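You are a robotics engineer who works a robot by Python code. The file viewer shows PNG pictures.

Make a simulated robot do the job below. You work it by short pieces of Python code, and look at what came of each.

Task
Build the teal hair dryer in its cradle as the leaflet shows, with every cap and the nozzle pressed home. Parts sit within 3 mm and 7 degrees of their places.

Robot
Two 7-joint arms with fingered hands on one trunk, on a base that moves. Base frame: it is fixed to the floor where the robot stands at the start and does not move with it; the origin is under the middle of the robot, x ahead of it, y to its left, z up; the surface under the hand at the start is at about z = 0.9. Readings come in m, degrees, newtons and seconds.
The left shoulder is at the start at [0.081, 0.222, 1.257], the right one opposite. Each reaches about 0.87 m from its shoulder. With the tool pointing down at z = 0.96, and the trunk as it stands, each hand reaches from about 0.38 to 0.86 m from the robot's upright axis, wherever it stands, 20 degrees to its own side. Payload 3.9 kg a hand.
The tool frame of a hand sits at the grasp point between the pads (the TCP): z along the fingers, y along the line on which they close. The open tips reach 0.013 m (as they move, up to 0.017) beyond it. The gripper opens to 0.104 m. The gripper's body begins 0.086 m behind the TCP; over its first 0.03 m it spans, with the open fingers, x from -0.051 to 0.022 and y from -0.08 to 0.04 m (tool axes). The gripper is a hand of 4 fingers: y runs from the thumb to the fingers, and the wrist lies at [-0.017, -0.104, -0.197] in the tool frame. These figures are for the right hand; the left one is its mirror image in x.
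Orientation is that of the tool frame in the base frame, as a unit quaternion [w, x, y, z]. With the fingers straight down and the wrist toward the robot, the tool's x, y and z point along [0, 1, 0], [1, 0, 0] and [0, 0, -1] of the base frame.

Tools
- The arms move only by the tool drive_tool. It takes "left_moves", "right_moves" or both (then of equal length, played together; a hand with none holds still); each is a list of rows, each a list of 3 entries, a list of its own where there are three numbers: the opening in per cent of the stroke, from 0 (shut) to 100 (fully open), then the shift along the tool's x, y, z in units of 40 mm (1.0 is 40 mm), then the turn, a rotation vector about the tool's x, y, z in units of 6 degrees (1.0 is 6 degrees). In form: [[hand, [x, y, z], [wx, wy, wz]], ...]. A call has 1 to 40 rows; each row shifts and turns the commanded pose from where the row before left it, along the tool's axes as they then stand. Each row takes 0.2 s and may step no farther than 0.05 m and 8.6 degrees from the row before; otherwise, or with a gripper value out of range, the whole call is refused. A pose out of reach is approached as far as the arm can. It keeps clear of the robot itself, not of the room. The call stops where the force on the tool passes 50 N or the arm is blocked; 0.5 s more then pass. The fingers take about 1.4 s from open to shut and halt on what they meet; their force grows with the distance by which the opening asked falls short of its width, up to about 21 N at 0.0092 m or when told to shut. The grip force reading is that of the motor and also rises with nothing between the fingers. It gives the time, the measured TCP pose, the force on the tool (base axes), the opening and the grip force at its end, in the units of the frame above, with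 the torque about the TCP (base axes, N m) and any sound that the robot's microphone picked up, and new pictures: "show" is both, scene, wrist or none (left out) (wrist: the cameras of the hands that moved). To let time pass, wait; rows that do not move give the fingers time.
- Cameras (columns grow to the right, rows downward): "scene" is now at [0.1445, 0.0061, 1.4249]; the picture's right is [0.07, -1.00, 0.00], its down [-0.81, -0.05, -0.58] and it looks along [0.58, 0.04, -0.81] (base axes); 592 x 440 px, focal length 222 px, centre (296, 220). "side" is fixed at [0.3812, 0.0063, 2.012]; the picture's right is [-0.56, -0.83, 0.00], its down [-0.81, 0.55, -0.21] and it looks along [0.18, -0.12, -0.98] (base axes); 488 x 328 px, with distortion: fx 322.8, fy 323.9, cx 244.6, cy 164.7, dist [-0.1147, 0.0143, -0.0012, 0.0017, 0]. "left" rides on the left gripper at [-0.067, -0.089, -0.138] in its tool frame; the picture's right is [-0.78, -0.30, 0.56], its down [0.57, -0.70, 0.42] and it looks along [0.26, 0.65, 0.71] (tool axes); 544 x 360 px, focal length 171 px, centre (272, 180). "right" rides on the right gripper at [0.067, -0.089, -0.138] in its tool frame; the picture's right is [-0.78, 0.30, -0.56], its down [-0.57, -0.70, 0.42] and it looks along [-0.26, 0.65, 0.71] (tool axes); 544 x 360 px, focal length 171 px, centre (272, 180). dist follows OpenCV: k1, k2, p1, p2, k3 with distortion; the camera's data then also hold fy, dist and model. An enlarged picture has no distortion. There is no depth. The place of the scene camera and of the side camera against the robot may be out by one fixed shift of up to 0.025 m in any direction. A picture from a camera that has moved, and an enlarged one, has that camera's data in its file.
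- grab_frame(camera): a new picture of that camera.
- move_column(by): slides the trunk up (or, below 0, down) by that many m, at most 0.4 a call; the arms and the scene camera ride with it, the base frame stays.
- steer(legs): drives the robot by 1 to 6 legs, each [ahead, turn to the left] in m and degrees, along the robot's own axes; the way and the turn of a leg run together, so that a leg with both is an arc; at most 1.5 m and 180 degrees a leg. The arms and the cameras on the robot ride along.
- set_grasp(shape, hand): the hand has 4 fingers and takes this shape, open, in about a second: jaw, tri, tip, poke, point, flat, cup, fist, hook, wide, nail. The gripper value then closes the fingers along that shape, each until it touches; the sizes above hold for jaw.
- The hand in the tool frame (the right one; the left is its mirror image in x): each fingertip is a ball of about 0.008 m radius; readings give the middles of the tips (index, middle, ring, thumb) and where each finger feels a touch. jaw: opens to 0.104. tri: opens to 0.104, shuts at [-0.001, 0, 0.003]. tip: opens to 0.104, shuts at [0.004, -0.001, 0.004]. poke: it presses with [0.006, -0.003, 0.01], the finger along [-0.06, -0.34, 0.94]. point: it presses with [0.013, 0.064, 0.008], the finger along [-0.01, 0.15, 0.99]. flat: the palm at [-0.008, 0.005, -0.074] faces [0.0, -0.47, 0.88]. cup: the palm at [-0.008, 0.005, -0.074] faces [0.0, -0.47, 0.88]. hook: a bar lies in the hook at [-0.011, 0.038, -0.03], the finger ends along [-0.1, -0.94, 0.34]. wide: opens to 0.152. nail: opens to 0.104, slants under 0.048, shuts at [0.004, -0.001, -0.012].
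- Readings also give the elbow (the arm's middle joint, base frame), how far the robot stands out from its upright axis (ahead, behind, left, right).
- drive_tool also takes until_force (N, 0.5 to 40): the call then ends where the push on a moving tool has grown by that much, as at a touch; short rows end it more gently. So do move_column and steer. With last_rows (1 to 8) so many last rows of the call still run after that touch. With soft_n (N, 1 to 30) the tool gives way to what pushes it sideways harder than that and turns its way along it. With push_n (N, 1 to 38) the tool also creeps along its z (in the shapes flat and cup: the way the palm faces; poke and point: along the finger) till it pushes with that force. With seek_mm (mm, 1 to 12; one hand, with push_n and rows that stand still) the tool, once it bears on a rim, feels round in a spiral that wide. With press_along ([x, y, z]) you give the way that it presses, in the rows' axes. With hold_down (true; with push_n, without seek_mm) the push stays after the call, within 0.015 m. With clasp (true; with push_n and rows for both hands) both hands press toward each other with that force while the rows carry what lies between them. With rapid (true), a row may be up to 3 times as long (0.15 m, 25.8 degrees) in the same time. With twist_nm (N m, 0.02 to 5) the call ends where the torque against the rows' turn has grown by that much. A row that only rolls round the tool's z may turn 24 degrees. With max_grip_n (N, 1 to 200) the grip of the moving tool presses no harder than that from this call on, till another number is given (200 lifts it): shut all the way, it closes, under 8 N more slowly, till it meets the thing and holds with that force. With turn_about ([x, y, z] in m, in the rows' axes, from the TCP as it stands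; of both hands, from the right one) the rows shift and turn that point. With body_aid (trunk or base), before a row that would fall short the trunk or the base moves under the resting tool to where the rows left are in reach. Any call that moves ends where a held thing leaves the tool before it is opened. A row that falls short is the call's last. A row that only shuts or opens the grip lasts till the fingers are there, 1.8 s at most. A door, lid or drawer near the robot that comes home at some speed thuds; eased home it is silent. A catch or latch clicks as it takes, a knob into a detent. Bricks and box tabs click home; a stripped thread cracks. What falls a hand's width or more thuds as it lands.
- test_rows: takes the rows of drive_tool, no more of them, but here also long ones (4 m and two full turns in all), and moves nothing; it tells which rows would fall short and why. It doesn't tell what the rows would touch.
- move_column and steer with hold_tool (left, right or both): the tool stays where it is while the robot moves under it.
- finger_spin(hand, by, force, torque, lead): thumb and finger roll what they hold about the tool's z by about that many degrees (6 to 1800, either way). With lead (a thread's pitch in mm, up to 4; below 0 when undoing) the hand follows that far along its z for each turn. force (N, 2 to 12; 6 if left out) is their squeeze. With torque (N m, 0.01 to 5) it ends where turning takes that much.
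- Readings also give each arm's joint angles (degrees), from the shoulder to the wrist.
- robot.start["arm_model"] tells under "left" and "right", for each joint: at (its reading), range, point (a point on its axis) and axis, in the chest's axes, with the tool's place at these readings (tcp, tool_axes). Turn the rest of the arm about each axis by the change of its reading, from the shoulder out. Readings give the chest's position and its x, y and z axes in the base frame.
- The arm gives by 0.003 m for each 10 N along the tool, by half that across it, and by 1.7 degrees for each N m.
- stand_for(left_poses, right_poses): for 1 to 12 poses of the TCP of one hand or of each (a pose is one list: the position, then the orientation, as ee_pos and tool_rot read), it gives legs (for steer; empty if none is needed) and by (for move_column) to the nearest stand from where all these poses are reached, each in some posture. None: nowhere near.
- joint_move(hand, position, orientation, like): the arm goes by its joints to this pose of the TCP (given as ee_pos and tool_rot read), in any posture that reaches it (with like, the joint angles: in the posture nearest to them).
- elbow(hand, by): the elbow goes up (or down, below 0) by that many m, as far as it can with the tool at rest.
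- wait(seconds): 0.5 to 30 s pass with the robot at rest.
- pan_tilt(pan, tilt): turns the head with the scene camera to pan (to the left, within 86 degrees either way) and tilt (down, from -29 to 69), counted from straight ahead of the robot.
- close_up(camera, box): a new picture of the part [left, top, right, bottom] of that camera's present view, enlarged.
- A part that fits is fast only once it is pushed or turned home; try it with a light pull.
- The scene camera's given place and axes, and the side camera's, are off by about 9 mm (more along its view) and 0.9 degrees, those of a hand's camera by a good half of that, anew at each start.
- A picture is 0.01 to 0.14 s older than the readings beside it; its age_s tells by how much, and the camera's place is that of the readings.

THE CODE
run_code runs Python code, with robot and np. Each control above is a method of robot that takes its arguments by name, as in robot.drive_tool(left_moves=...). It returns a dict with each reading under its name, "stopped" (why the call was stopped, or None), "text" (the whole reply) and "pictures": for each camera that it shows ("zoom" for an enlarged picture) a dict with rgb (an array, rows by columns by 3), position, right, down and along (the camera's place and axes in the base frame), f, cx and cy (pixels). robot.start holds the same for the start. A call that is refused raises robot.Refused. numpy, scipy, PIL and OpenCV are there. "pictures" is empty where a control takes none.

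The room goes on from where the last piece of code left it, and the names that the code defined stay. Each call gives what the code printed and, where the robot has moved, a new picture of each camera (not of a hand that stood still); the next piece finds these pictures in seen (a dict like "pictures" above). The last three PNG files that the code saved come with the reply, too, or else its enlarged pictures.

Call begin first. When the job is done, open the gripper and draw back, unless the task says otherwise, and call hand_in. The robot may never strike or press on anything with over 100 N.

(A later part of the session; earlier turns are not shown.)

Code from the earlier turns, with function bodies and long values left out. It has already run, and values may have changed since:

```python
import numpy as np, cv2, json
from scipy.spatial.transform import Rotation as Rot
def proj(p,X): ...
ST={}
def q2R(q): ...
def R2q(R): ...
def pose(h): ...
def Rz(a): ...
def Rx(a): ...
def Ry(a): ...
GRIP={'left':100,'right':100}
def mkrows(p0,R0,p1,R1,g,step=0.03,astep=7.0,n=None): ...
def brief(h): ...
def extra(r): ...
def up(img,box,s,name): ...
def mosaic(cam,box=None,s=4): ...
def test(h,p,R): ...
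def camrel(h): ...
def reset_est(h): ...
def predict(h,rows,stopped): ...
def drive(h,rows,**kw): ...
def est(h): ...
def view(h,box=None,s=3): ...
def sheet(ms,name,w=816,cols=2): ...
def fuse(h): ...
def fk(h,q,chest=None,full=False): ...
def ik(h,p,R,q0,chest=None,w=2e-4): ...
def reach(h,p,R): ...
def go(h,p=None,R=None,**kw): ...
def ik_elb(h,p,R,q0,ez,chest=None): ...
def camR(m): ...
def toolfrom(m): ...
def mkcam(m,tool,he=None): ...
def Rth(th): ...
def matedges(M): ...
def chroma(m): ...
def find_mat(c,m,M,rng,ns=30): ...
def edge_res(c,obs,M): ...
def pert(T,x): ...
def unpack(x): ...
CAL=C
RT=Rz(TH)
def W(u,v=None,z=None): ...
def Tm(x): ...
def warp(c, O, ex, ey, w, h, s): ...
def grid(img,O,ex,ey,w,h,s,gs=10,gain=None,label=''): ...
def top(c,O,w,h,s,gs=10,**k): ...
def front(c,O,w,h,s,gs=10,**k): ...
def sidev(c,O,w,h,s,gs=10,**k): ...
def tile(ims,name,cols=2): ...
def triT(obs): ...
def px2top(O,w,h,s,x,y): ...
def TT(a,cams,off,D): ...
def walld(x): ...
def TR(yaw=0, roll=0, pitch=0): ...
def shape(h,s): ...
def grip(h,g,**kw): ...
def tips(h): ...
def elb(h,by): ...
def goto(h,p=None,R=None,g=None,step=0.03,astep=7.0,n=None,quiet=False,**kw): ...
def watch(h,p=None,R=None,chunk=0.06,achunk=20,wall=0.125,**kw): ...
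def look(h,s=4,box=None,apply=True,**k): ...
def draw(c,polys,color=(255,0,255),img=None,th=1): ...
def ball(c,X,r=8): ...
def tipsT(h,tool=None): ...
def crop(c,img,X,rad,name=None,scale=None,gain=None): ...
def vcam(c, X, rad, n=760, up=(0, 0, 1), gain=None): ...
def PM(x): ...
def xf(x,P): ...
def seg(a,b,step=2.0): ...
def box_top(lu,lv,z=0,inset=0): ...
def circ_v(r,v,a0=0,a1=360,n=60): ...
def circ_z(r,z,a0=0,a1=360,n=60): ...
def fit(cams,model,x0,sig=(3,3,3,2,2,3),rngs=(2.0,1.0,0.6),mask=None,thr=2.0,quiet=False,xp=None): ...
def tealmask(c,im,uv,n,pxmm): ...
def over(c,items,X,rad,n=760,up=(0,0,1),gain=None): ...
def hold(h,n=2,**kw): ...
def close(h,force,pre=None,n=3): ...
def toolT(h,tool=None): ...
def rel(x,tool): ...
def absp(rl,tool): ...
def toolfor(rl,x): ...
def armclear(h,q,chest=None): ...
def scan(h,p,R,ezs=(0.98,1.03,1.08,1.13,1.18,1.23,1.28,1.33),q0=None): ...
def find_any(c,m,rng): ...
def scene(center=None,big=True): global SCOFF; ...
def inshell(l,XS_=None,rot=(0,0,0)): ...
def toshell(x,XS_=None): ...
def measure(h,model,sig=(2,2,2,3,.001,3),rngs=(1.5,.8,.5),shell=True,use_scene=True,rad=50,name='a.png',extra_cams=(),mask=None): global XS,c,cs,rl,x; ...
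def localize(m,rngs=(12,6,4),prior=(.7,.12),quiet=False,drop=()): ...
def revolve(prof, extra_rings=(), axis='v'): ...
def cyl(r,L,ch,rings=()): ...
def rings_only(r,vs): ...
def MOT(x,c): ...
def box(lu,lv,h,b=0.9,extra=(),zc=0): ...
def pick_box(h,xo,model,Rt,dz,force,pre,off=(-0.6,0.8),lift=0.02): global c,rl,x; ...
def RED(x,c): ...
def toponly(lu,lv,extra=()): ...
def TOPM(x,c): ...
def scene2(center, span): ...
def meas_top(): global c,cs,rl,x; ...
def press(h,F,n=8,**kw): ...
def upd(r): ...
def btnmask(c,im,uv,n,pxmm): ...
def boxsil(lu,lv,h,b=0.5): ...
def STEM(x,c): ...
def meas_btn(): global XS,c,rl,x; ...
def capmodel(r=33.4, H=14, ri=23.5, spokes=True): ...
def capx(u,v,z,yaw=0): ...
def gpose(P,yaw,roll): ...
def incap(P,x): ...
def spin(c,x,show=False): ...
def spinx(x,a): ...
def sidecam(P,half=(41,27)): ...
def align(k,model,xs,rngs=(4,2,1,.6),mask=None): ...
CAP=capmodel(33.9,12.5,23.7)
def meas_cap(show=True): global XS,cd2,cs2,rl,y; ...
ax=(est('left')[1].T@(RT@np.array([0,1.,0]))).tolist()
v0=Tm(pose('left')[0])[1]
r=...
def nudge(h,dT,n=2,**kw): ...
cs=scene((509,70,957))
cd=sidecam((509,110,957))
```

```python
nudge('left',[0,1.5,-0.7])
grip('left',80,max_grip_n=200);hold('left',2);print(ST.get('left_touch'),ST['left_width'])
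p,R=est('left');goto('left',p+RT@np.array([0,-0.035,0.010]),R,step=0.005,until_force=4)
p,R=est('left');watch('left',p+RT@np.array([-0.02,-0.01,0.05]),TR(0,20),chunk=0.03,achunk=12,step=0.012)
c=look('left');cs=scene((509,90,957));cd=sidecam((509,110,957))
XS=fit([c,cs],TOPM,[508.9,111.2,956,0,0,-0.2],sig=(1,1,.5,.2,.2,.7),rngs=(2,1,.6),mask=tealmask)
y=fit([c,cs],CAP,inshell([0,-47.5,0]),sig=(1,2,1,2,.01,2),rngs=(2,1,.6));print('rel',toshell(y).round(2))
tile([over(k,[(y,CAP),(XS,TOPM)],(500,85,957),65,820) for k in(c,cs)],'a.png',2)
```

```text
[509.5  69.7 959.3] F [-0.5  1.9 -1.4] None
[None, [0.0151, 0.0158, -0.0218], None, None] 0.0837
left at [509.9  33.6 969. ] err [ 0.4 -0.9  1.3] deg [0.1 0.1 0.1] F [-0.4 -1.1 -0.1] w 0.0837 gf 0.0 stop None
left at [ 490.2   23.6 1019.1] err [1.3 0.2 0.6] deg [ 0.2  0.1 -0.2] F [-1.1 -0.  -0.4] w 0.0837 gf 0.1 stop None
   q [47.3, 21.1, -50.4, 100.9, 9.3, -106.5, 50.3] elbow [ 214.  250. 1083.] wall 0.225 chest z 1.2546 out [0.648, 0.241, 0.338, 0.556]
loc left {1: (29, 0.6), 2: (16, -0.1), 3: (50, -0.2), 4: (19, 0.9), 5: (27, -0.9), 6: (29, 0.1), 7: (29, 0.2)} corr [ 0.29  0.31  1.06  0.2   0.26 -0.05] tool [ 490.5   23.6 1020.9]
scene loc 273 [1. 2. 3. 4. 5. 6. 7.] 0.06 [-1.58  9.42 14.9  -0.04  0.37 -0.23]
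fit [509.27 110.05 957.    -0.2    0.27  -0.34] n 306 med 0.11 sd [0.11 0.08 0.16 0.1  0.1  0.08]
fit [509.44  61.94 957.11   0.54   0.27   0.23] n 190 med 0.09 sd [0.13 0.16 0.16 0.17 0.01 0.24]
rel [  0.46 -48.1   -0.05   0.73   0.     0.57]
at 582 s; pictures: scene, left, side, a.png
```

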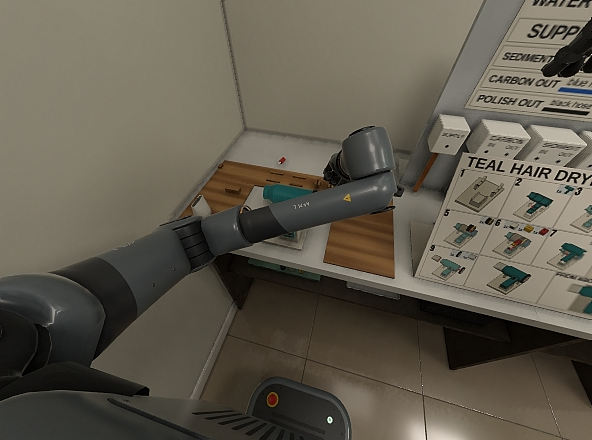

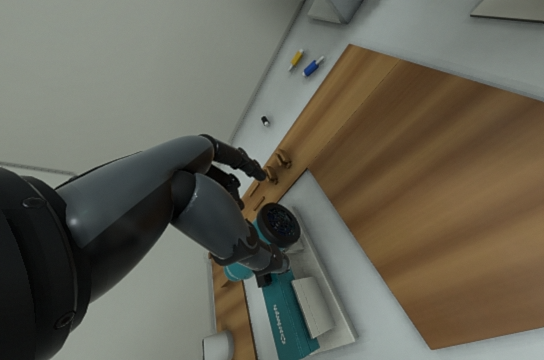

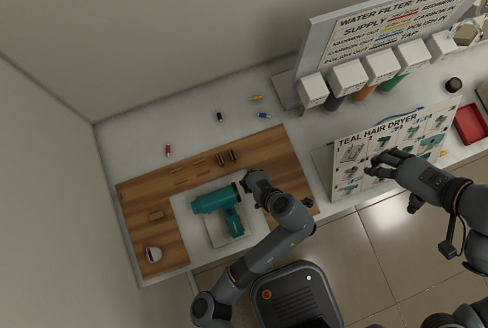

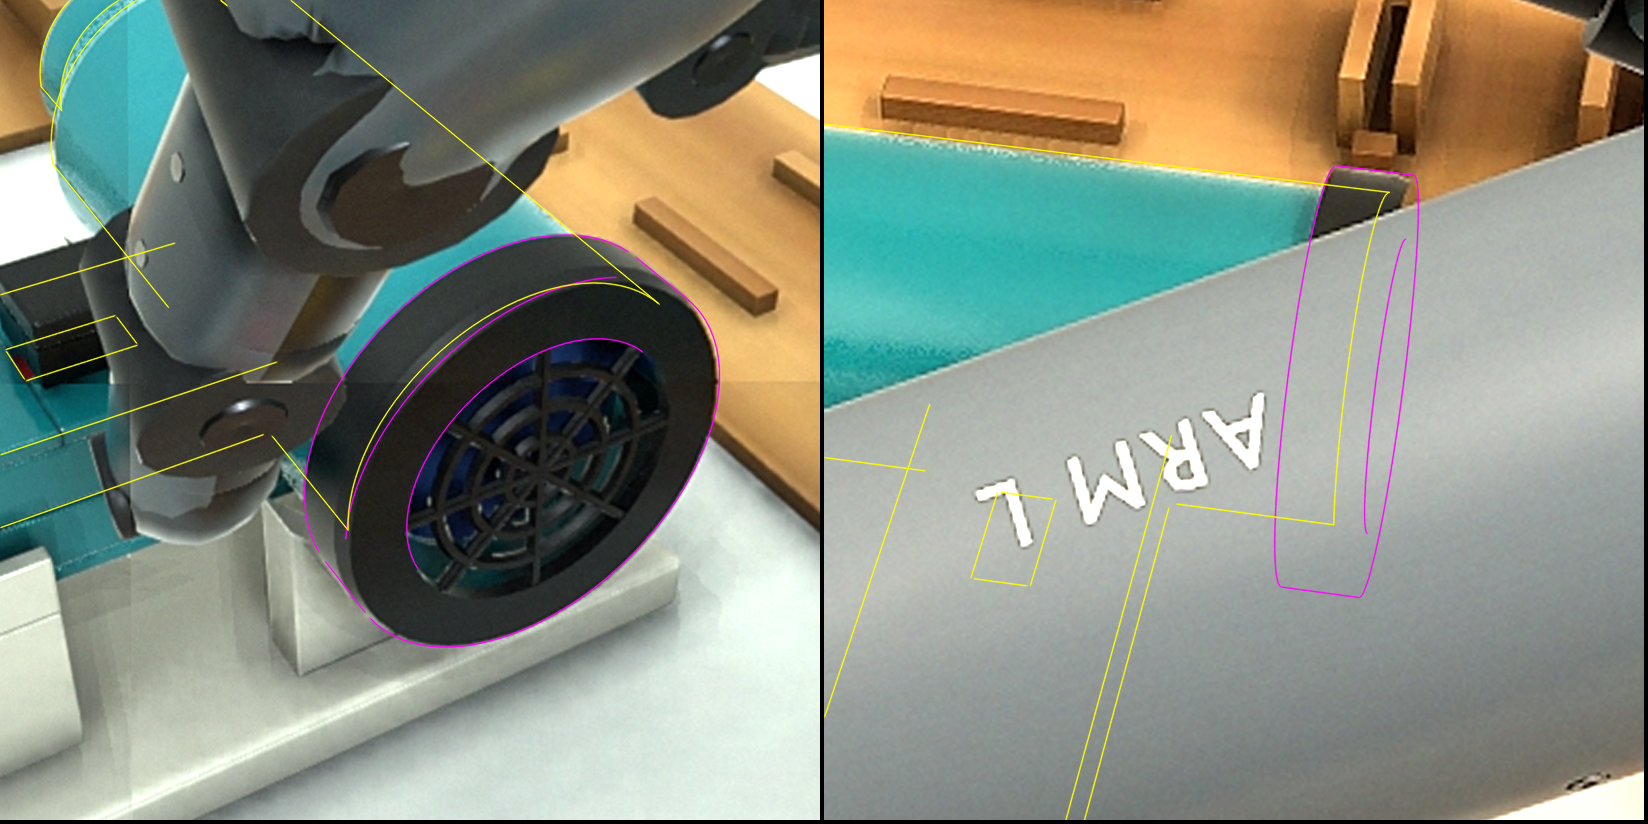

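```python
p,R=est('left');watch('left',W((450,100,1080)),TR(0,20),chunk=0.04,achunk=12)
watch('left',W((430,290,1050)),TR(0,40),chunk=0.04,achunk=12)
shape('left','tri')
c=look('left');C2=c;cs=scene((418,391,935));CS2=cs;cd=sidecam((418,391,935))
tile([over(k,[],(418,391,935),50,540) for k in(c,cs,cd,CAL[2],CAL[4],CAL[9],CAL[10],CAL[11],CAL[12])],'a.png',3)
```

```text
left at [ 450.    99.8 1079.6] err [-0.2 -1.3 -1.9] deg [0.2 0.1 0.3] F [ 0.1 -0.7  1.1] w 0.0837 gf 0.1 stop None
   q [42.5, 31.8, -41.6, 119.5, 13.9, -115.3, 45.9] elbow [ 196.  306. 1087.] wall 0.169 chest z 1.2532 out [0.606, 0.241, 0.404, 0.556]
elbow [ 162.  341. 1074.] wall 0.134 [33.8, 37.1, -37.0, 123.3, 7.3, -113.7, 35.2] None
elbow [ 136.  348. 1057.] wall 0.127 [27.8, 37.3, -32.8, 124.1, 1.2, -111.5, 27.3] None
elbow [ 112.  336. 1030.] wall 0.139 [21.4, 33.1, -26.4, 123.6, -7.4, -108.7, 16.3] None
left at [ 430.4  289.9 1049.8] err [ 1.2 -0.2 -0.7] deg [-0.1  0.1 -0.2] F [0.6 0.7 0.3] w 0.0837 gf 0.0 stop None
   q [17.2, 37.4, -24.2, 124.3, -7.8, -104.7, 14.2] elbow [  87.  360. 1036.] wall 0.115 chest z 1.2523 out [0.586, 0.241, 0.459, 0.556]
loc left {0: (46, -0.1), 1: (50, -0.1), 2: (4, 0.8), 6: (28, 0.1), 7: (34, 0.1)} corr [-0.38 -0.71 -0.02 -0.08  0.07 -0.05] tool [ 430.2  289.4 1049.8]
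scene loc 301 [0. 1. 2. 3. 4. 5. 6. 7.] 0.06 [-1.56  9.24 14.96 -0.06  0.37 -0.24]
at 592 s; pictures: scene, left, side, a.png
```

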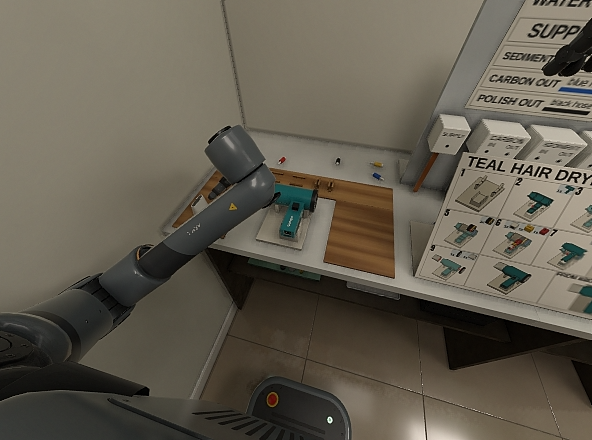

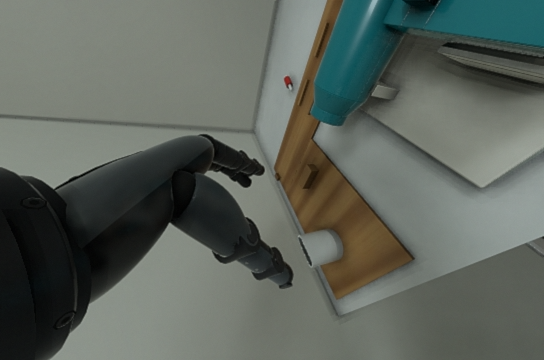

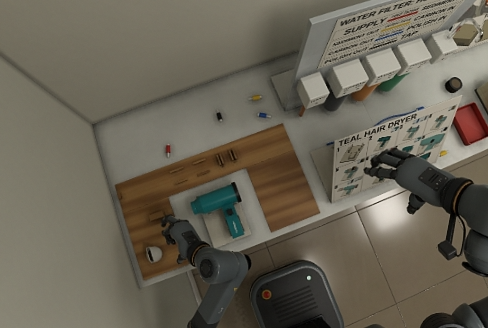

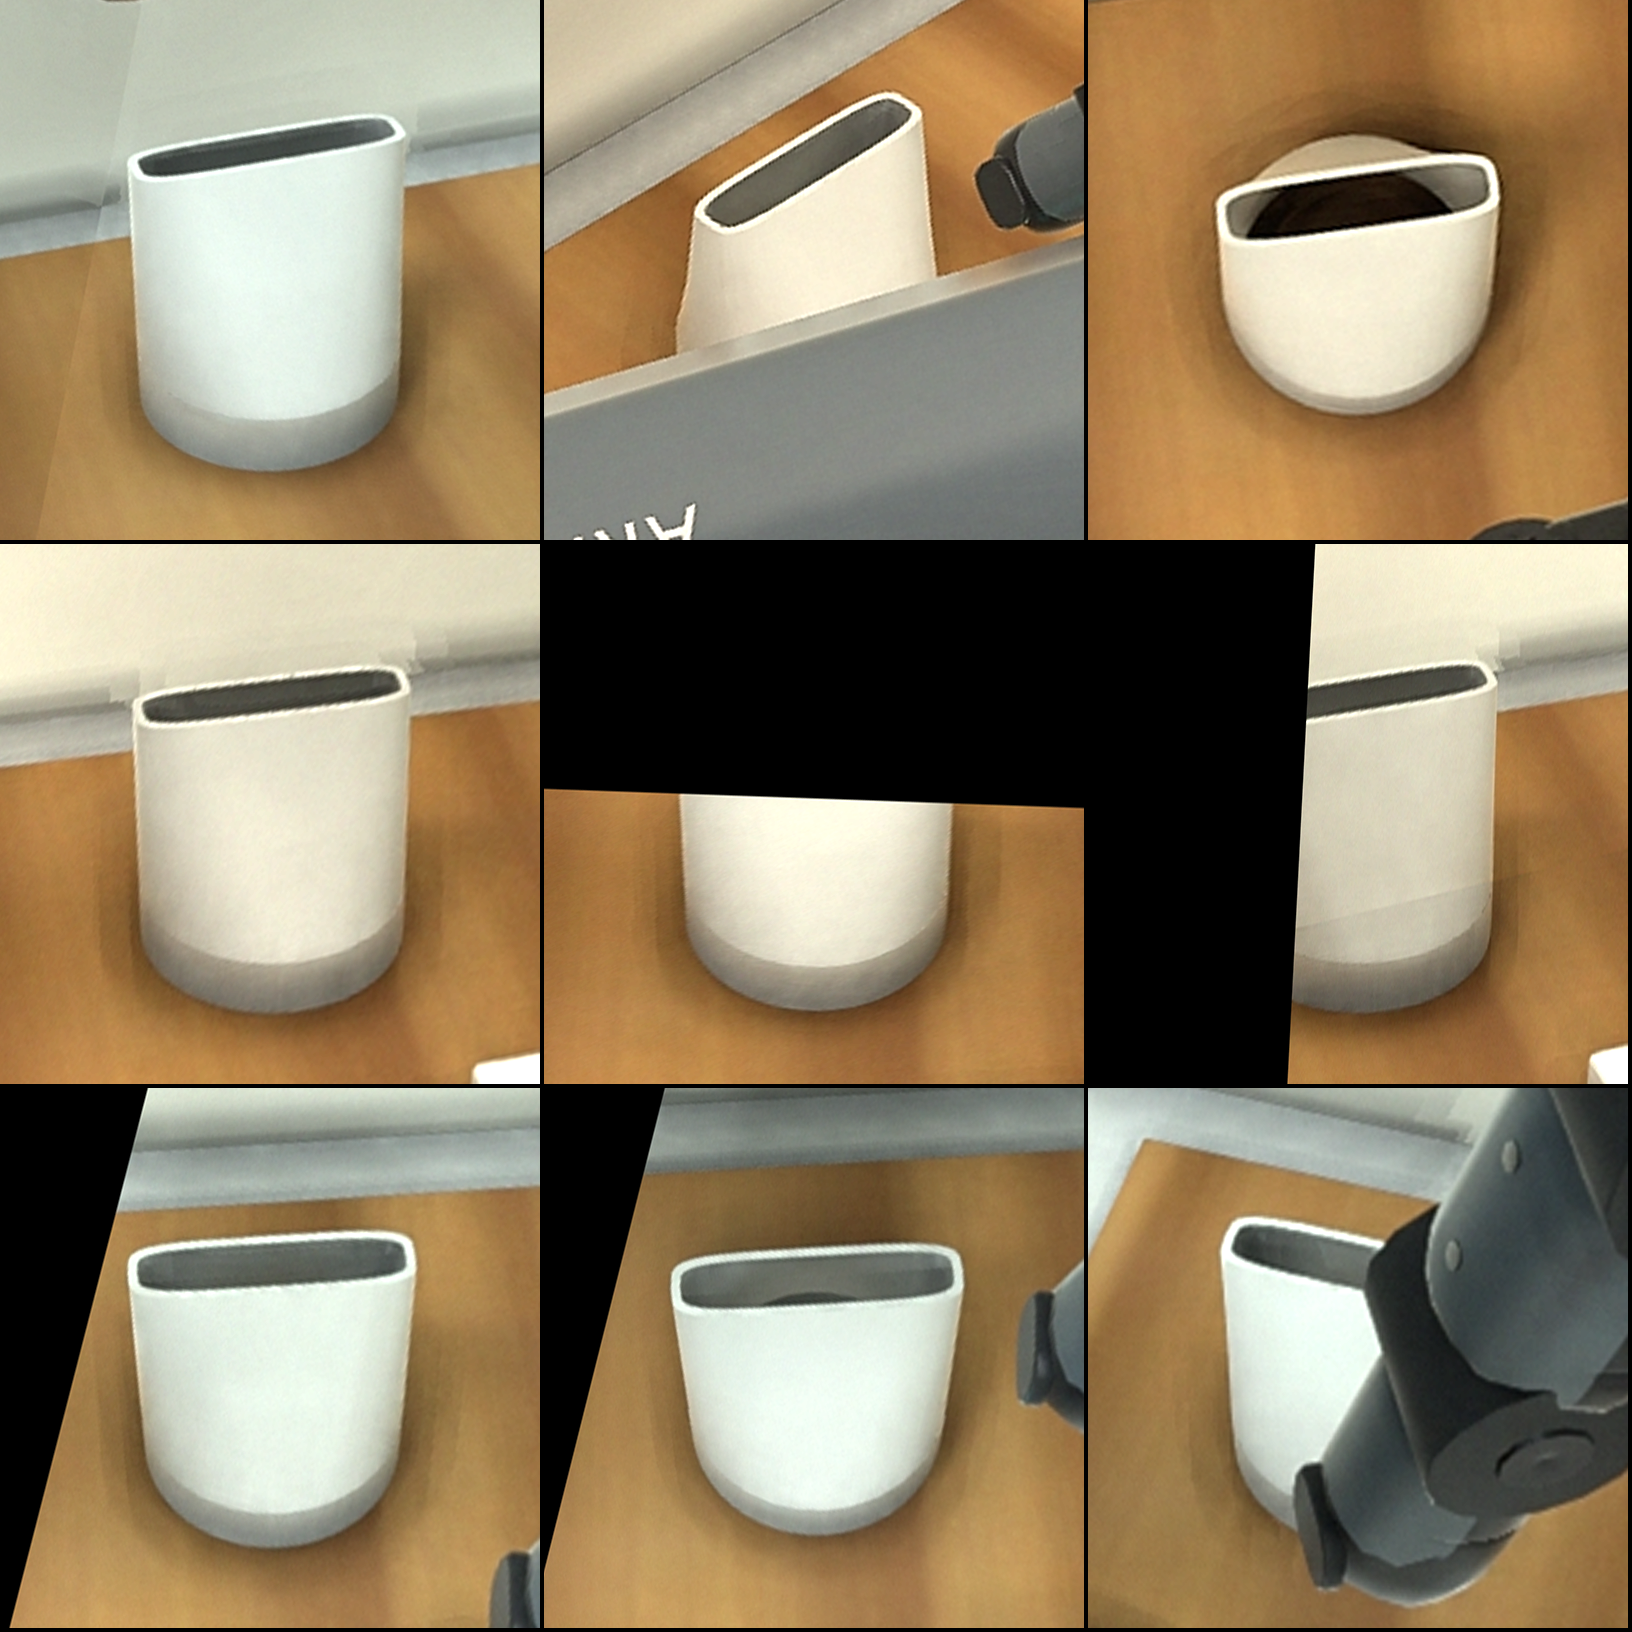

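```python
elb('left',-0.04)
from scipy.spatial import ConvexHull
def nozmodel(r=24.7,h1=10.5,H=55,a=25.6,b=7.4,n=4):
    th=np.radians(np.arange(0,361,3));C,S=np.cos(th),np.sin(th)
    B0=np.c_[r*C,0*C,r*S];B1=B0+[0,h1,0];Tp=np.c_[a*np.sign(C)*abs(C)**(2/n),H+0*C,b*np.sign(S)*abs(S)**(2/n)]
    # resample the mouth evenly
    s=np.r_[0,np.cumsum(np.linalg.norm(np.diff(Tp,axis=0),axis=1))];ss=np.linspace(0,s[-1],81);Te=np.stack([np.interp(ss,s,Tp[:,k]) for k in range(3)],1)
    V=np.vstack([B0[:-1],B1[:-1],Te[:-1]])
    def mod(x,c):
        t,R=PM(x);o=R.T@(Tm(c['position'])-t);uv=proj(c,W(xf(x,V)));h=ConvexHull(uv).vertices;h=np.r_[h,h[:1]]
        out=[]
        for i,j in zip(h[:-1],h[1:]):
            out.append(seg(V[i],V[j],1.2) if np.linalg.norm(V[i]-V[j])>2.5 else np.array([V[i],V[j]]))
        er=np.c_[C,0*C,S];d=o-B1;ok=(d*er).sum(1)/np.linalg.norm(d,axis=1)>0.35
        idx=np.where(ok)[0];out+=[B1[s_] for s_ in np.split(idx,np.where(np.diff(idx)>1)[0]+1) if len(s_)>1]
        return out
    mod.mouth=Te
    return mod
def nozx(u,v,z,yaw): return np.r_[u,v,z,np.degrees(Rot.from_matrix(Rz(yaw)@Rx(90)).as_rotvec())]
tile([top(k,np.array([418.5,391,962]),70,70,7.5) for k in(C2,CS2,CAL[2],CAL[10],CAL[11],CAL[12])],'a.png',3)
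tile([sidev(k,np.array([418.5,391,935]),70,80,7.5) for k in(C2,CAL[2],CAL[10])],'b.png',3)
```

```text
elbow [ 81. 297. 996.] wall 0.178 [14.7, 22.2, -17.5, 121.7, -20.2, -102.1, 0.8] None
at 593 s; pictures: scene, side, a.png, b.png
```

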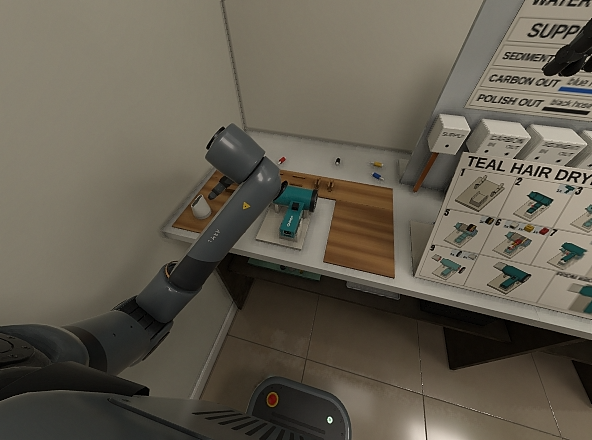

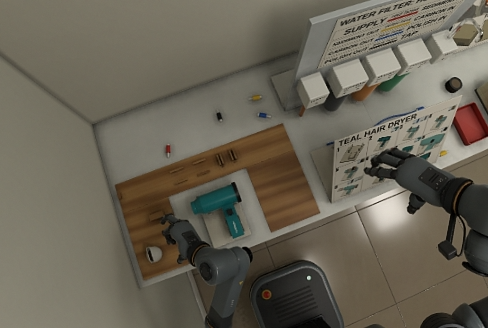

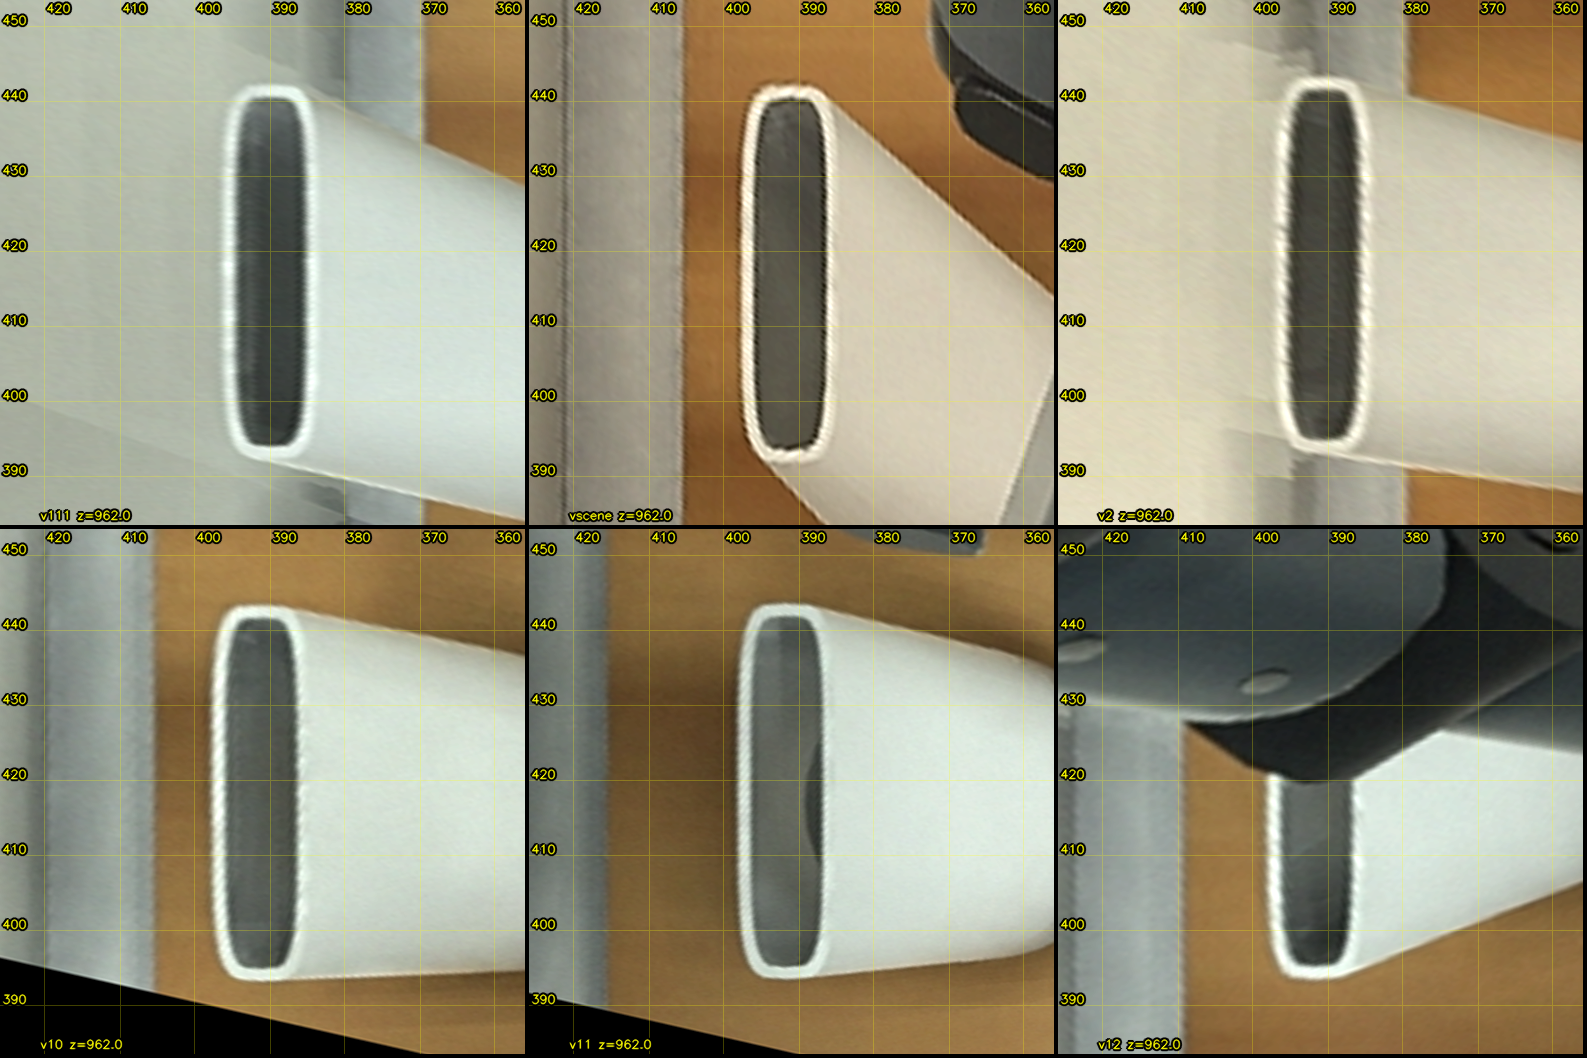

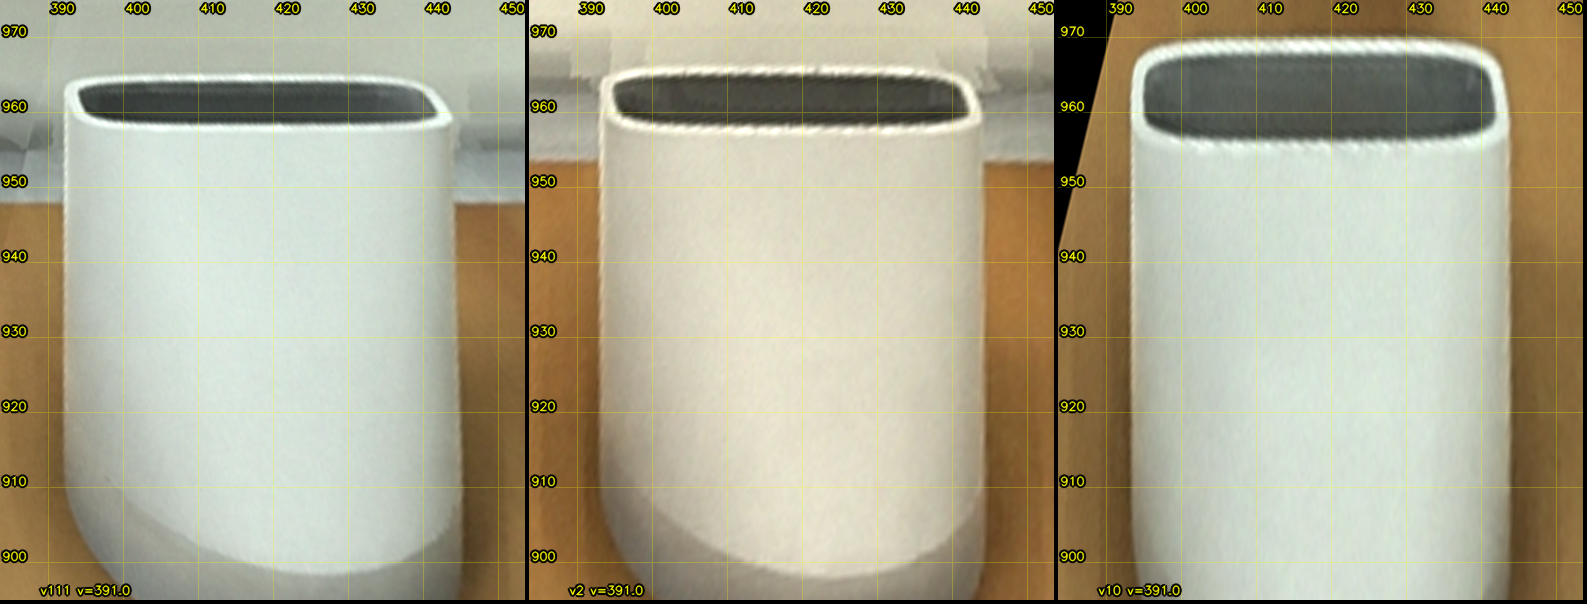

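```python
def noz2(r=24.8,h1=10.5,H=54.5,a=25,b=6.2):
    m=nozmodel(r,h1,H,a,b);inner=nozmodel(r,h1,H,a-1.5,b-1.45).mouth
    def mod(x,c):
        t,R=PM(x);o=R.T@(Tm(c['position'])-t);out=m(x,c)
        if (o[1]-H)/np.linalg.norm(o-[0,H,0])>0.2: out=out+[inner]
        return out
    return mod
cams=[C2,CS2,CAL[2],CAL[10],CAL[11],CAL[12]]
for r_,H in[(24.8,53.5),(24.8,54.5),(24.8,55.5),(24.4,54.5),(25.2,54.5)]:
    print(r_,H,end=' ');x=fit(cams,noz2(r_,10.5,H),nozx(418.3,391.8,906.5,0),sig=(2,2,.01,.01,.01,.01),rngs=(1.5,.8,.5))
NOZ=noz2();XN=fit(cams,NOZ,nozx(418.3,391.8,906.5,0),sig=(2,2,.5,.01,1,1),rngs=(1.5,.8,.5))
tile([over(k,[(XN,NOZ)],(418,391,935),42,540) for k in cams],'a.png',3)
for g in(75,60,52,47):
    grip('left',g);hold('left',1);print(g,ST['left_width'],tips('left').round(1).tolist())
grip('left',75)
```

```text
24.8 53.5 fit [418.34 392.94 906.51  90.     0.    -0.  ] n 1421 med 0.23 sd [0.03 0.03 0.01 0.01 0.01 0.01]
24.8 54.5 fit [418.36 392.22 906.5   90.     0.    -0.  ] n 1425 med 0.19 sd [0.02 0.03 0.01 0.01 0.01 0.01]
24.8 55.5 fit [418.42 391.55 906.5   90.     0.    -0.  ] n 1308 med 0.23 sd [0.02 0.03 0.01 0.01 0.01 0.01]
24.4 54.5 fit [418.17 392.04 906.5   90.     0.    -0.  ] n 1304 med 0.22 sd [0.03 0.03 0.01 0.01 0.01 0.01]
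25.2 54.5 fit [418.43 392.37 906.5   90.01  -0.    -0.  ] n 1462 med 0.21 sd [0.02 0.03 0.01 0.01 0.01 0.01]
fit [418.36 392.4  906.24  90.    -0.36  -0.37] n 1433 med 0.18 sd [0.04 0.05 0.06 0.01 0.15 0.11]
75 0.0785 [[-10.8, 47.3, 4.1], [10.9, 47.9, 3.2], [30.1, -6.8, -54.5], [0.1, -47.2, 3.0]]
60 0.0631 [[-9.9, 39.2, 4.0], [10.6, 39.5, 4.4], [30.1, -6.8, -54.5], [0.1, -40.0, 2.6]]
52 0.0544 [[-9.8, 35.0, 3.1], [11.1, 34.8, 4.7], [30.1, -6.8, -54.5], [-0.3, -35.8, 3.1]]
47 0.0484 [[-9.6, 32.2, 4.2], [10.7, 31.3, 4.0], [30.1, -6.8, -54.5], [-0.3, -32.7, 2.3]]
at 600 s; pictures: scene, left, side, a.png
```

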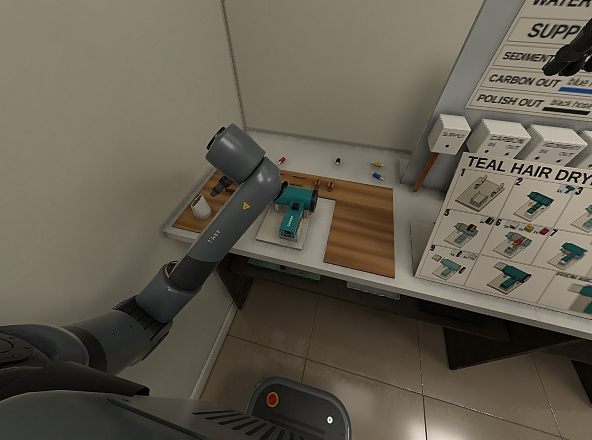

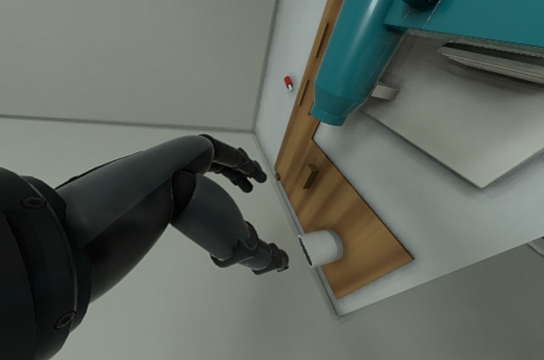

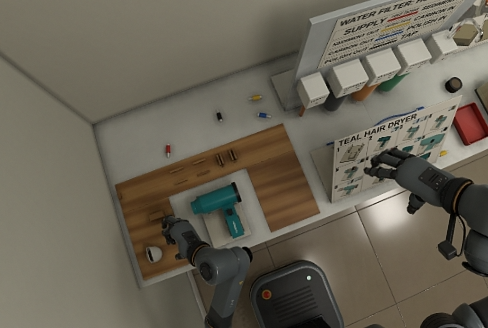

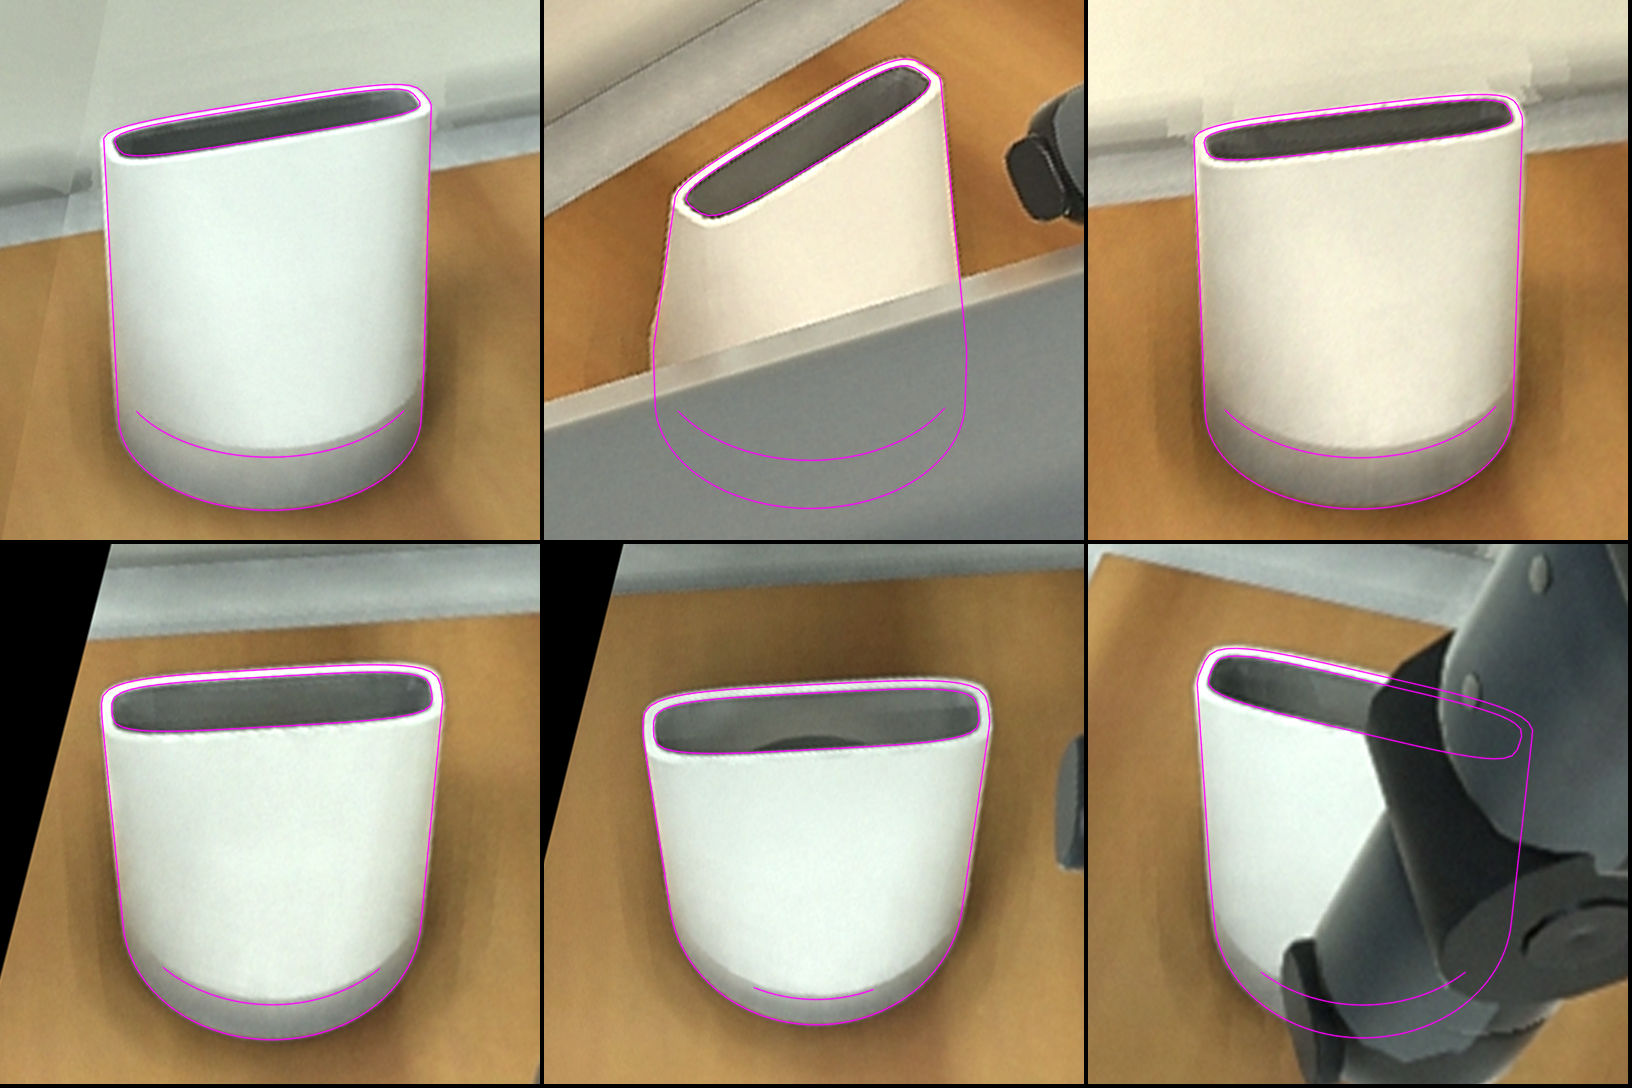

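```python
NOZ=noz2(25,12,54.5)
XN=fit(cams,NOZ,XN,sig=(2,2,.5,.01,1,1),rngs=(1.5,.8,.5))
RN=TR(0,55);PN=np.array([418.3,392.3-2.9,906.5+25.5])
pre=W(PN)-RN[:,2]*0.05
scan('left',W(PN),RN,ezs=(0.965,0.98,1.0))
watch('left',pre+[0,0,0.03],RN,chunk=0.025,achunk=8,wall=0.14)
watch('left',pre,RN,chunk=0.015,achunk=8,wall=0.14,step=0.008)
c=look('left');x=fit([c],NOZ,XN,sig=(2,2,.3,.01,.5,.5),rngs=(2,1,.6));print(tipsT('left').round(1))
tile([over(c,[(x,NOZ)],(418,385,940),75,800)],'a.png',1)
```

```text
fit [418.43 392.63 906.1   90.01  -0.25  -0.25] n 1501 med 0.17 sd [0.04 0.05 0.06 0.01 0.14 0.11]
   left [ -4.   8.  -6. 108. -44. -66.  -7.] elbow [-17. 239. 965.] leaf,wall (414, 41)
   left [ -4.  21. -13. 109. -38. -73.   3.] elbow [-16. 300. 980.] leaf,wall (414, 41)
   left [ -2.  31. -19. 110. -32. -77.  10.] elbow [  -9.  343. 1000.] leaf,wall (414, 41)
left at [418.2 348.7 990.5] err [-0.7  1.8 -0.9] deg [ 0.3  0.1 -0. ] F [ 0.1  1.2 -0.5] w 0.0782 gf 0.0 stop None
   q [3.3, 30.6, -21.9, 116.7, -30.9, -89.0, 5.2] elbow [ 22. 338. 997.] wall 0.137 chest z 1.2527 out [0.587, 0.241, 0.435, 0.556]
elbow [ 11. 279. 977.] wall 0.196 [1.2, 17.3, -15.3, 115.1, -39.2, -83.1, -4.6] None
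left at [418.4 348.6 960.7] err [0.4 0.7 0. ] deg [ 0.2 -0.1  0. ] F [ 0.   0.  -0.3] w 0.0782 gf 0.1 stop None
   q [-0.8, 17.4, -16.3, 111.6, -40.9, -79.4, -0.5] elbow [ -1. 282. 974.] wall 0.193 chest z 1.2531 out [0.587, 0.241, 0.397, 0.555]
loc left {1: (49, -0.2), 2: (14, 1.2), 6: (16, 0.5), 7: (32, -0.0)} corr [ 0.29 -0.72  0.29 -0.07  0.03  0.03] tool [418.5 348.  960.4]
fit [418.24 392.77 906.48  90.01  -0.27  -0.19] n 188 med 0.07 sd [0.15 0.33 0.14 0.01 0.37 0.34]
[[ 464.4  345.3  949. ]
 [ 465.1  357.9  965.7]
 [ 411.7  320.7 1016.3]
 [ 370.6  350.9  958.8]]
at 605 s; pictures: scene, left, side, a.png
```

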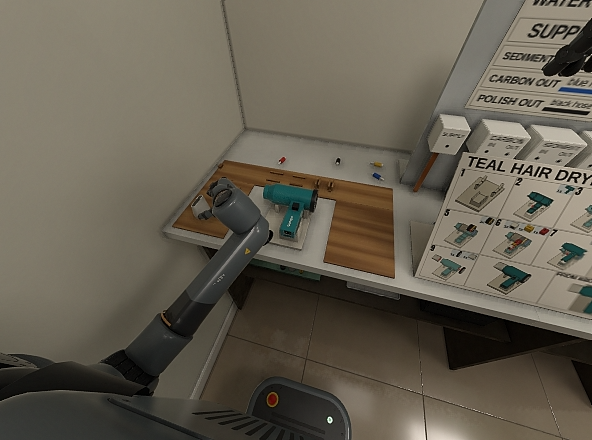

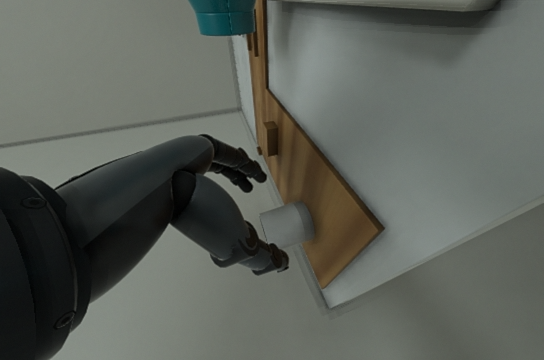

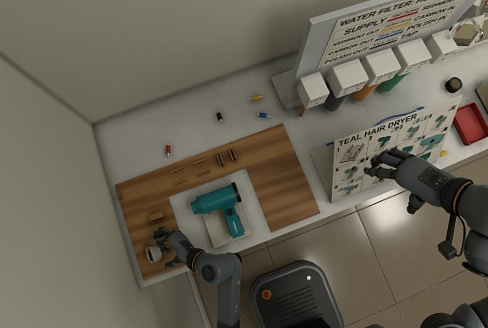

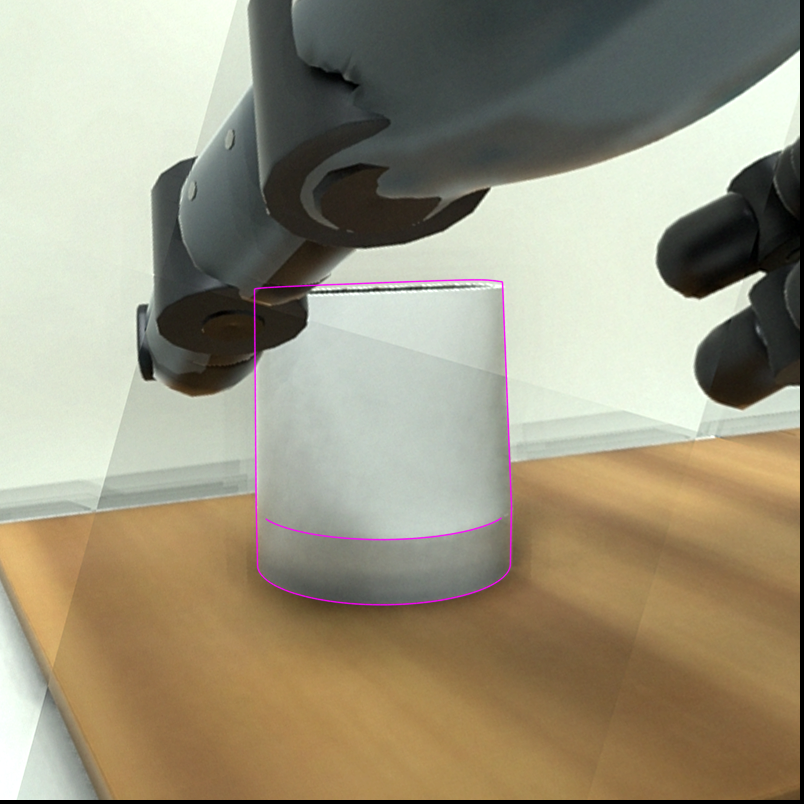

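```python
PN=np.array([418.8,392.6-2.9,906.5+25.5])
watch('left',W(PN),RN,chunk=0.018,achunk=8,wall=0.14,step=0.004,until_force=4)
c=look('left');x=fit([c],NOZ,XN,sig=(2,2,.3,.01,.5,.5),rngs=(2,1,.6));print(tipsT('left').round(1))
close('left',5,pre=57,n=3)
c=look('left');x=fit([c],NOZ,x,sig=(2,2,.5,1,1,1),rngs=(2,1,.6));print('tips in nozzle',incap(tipsT('left'),x).round(1));rl=rel(x,c['toolc'])
tile([over(c,[(x,NOZ)],(418,392,935),55,800)],'a.png',1)
```

```text
left at [418.8 389.8 932.1] err [0.2 0.7 0.8] deg [0.2 0.  0.2] F [ 0.2  0.4 -0.1] w 0.0782 gf 0.0 stop None
   q [-3.6, 20.1, -12.4, 108.2, -38.2, -72.3, 1.7] elbow [-14. 292. 978.] wall 0.183 chest z 1.2531 out [0.588, 0.241, 0.439, 0.555]
loc left {1: (20, -0.3), 2: (6, 3.5), 6: (11, 0.1), 7: (12, 0.0)} corr [ 0.04 -0.36 -0.1  -0.03 -0.01  0.03] tool [419.1 389.9 932. ]
fit [418.8  393.9  905.94  90.01  -0.22  -0.12] n 165 med 0.07 sd [0.2  0.31 0.11 0.01 0.38 0.35]
[[465.  387.2 920.6]
 [465.7 399.9 937.4]
 [412.3 362.5 987.9]
 [371.2 392.8 930.4]]
closed w 0.0454 gf 5.0 F [-0.5  0.3  0.5] tips [[-9.6, 29.2, 4.0], [11.5, 29.9, 4.3], [30.3, -7.3, -58.5], [0.3, -32.2, 2.4]] None
left_touch [[-0.0094, 0.0239, 0.0051], [0.0101, 0.0233, 0.0029], None, [-0.0006, -0.0255, 0.0035]]
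loc left {1: (17, -0.5), 2: (6, 3.4), 6: (12, -0.0), 7: (14, 0.0)} corr [ 0.02 -0.61 -0.09 -0.04 -0.03  0.02] tool [419.2 389.7 932.1]
fit [418.91 392.95 906.13  89.49  -0.37   0.03] n 150 med 0.06 sd [0.23 0.34 0.17 0.36 0.57 0.59]
tips in nozzle [[ 29.6  15.7   5.4]
 [ 30.3  32.9  -6.8]
 [ -6.5  84.1  34.5]
 [-31.8  25.    1.5]]
at 612 s; pictures: scene, left, side, a.png
```

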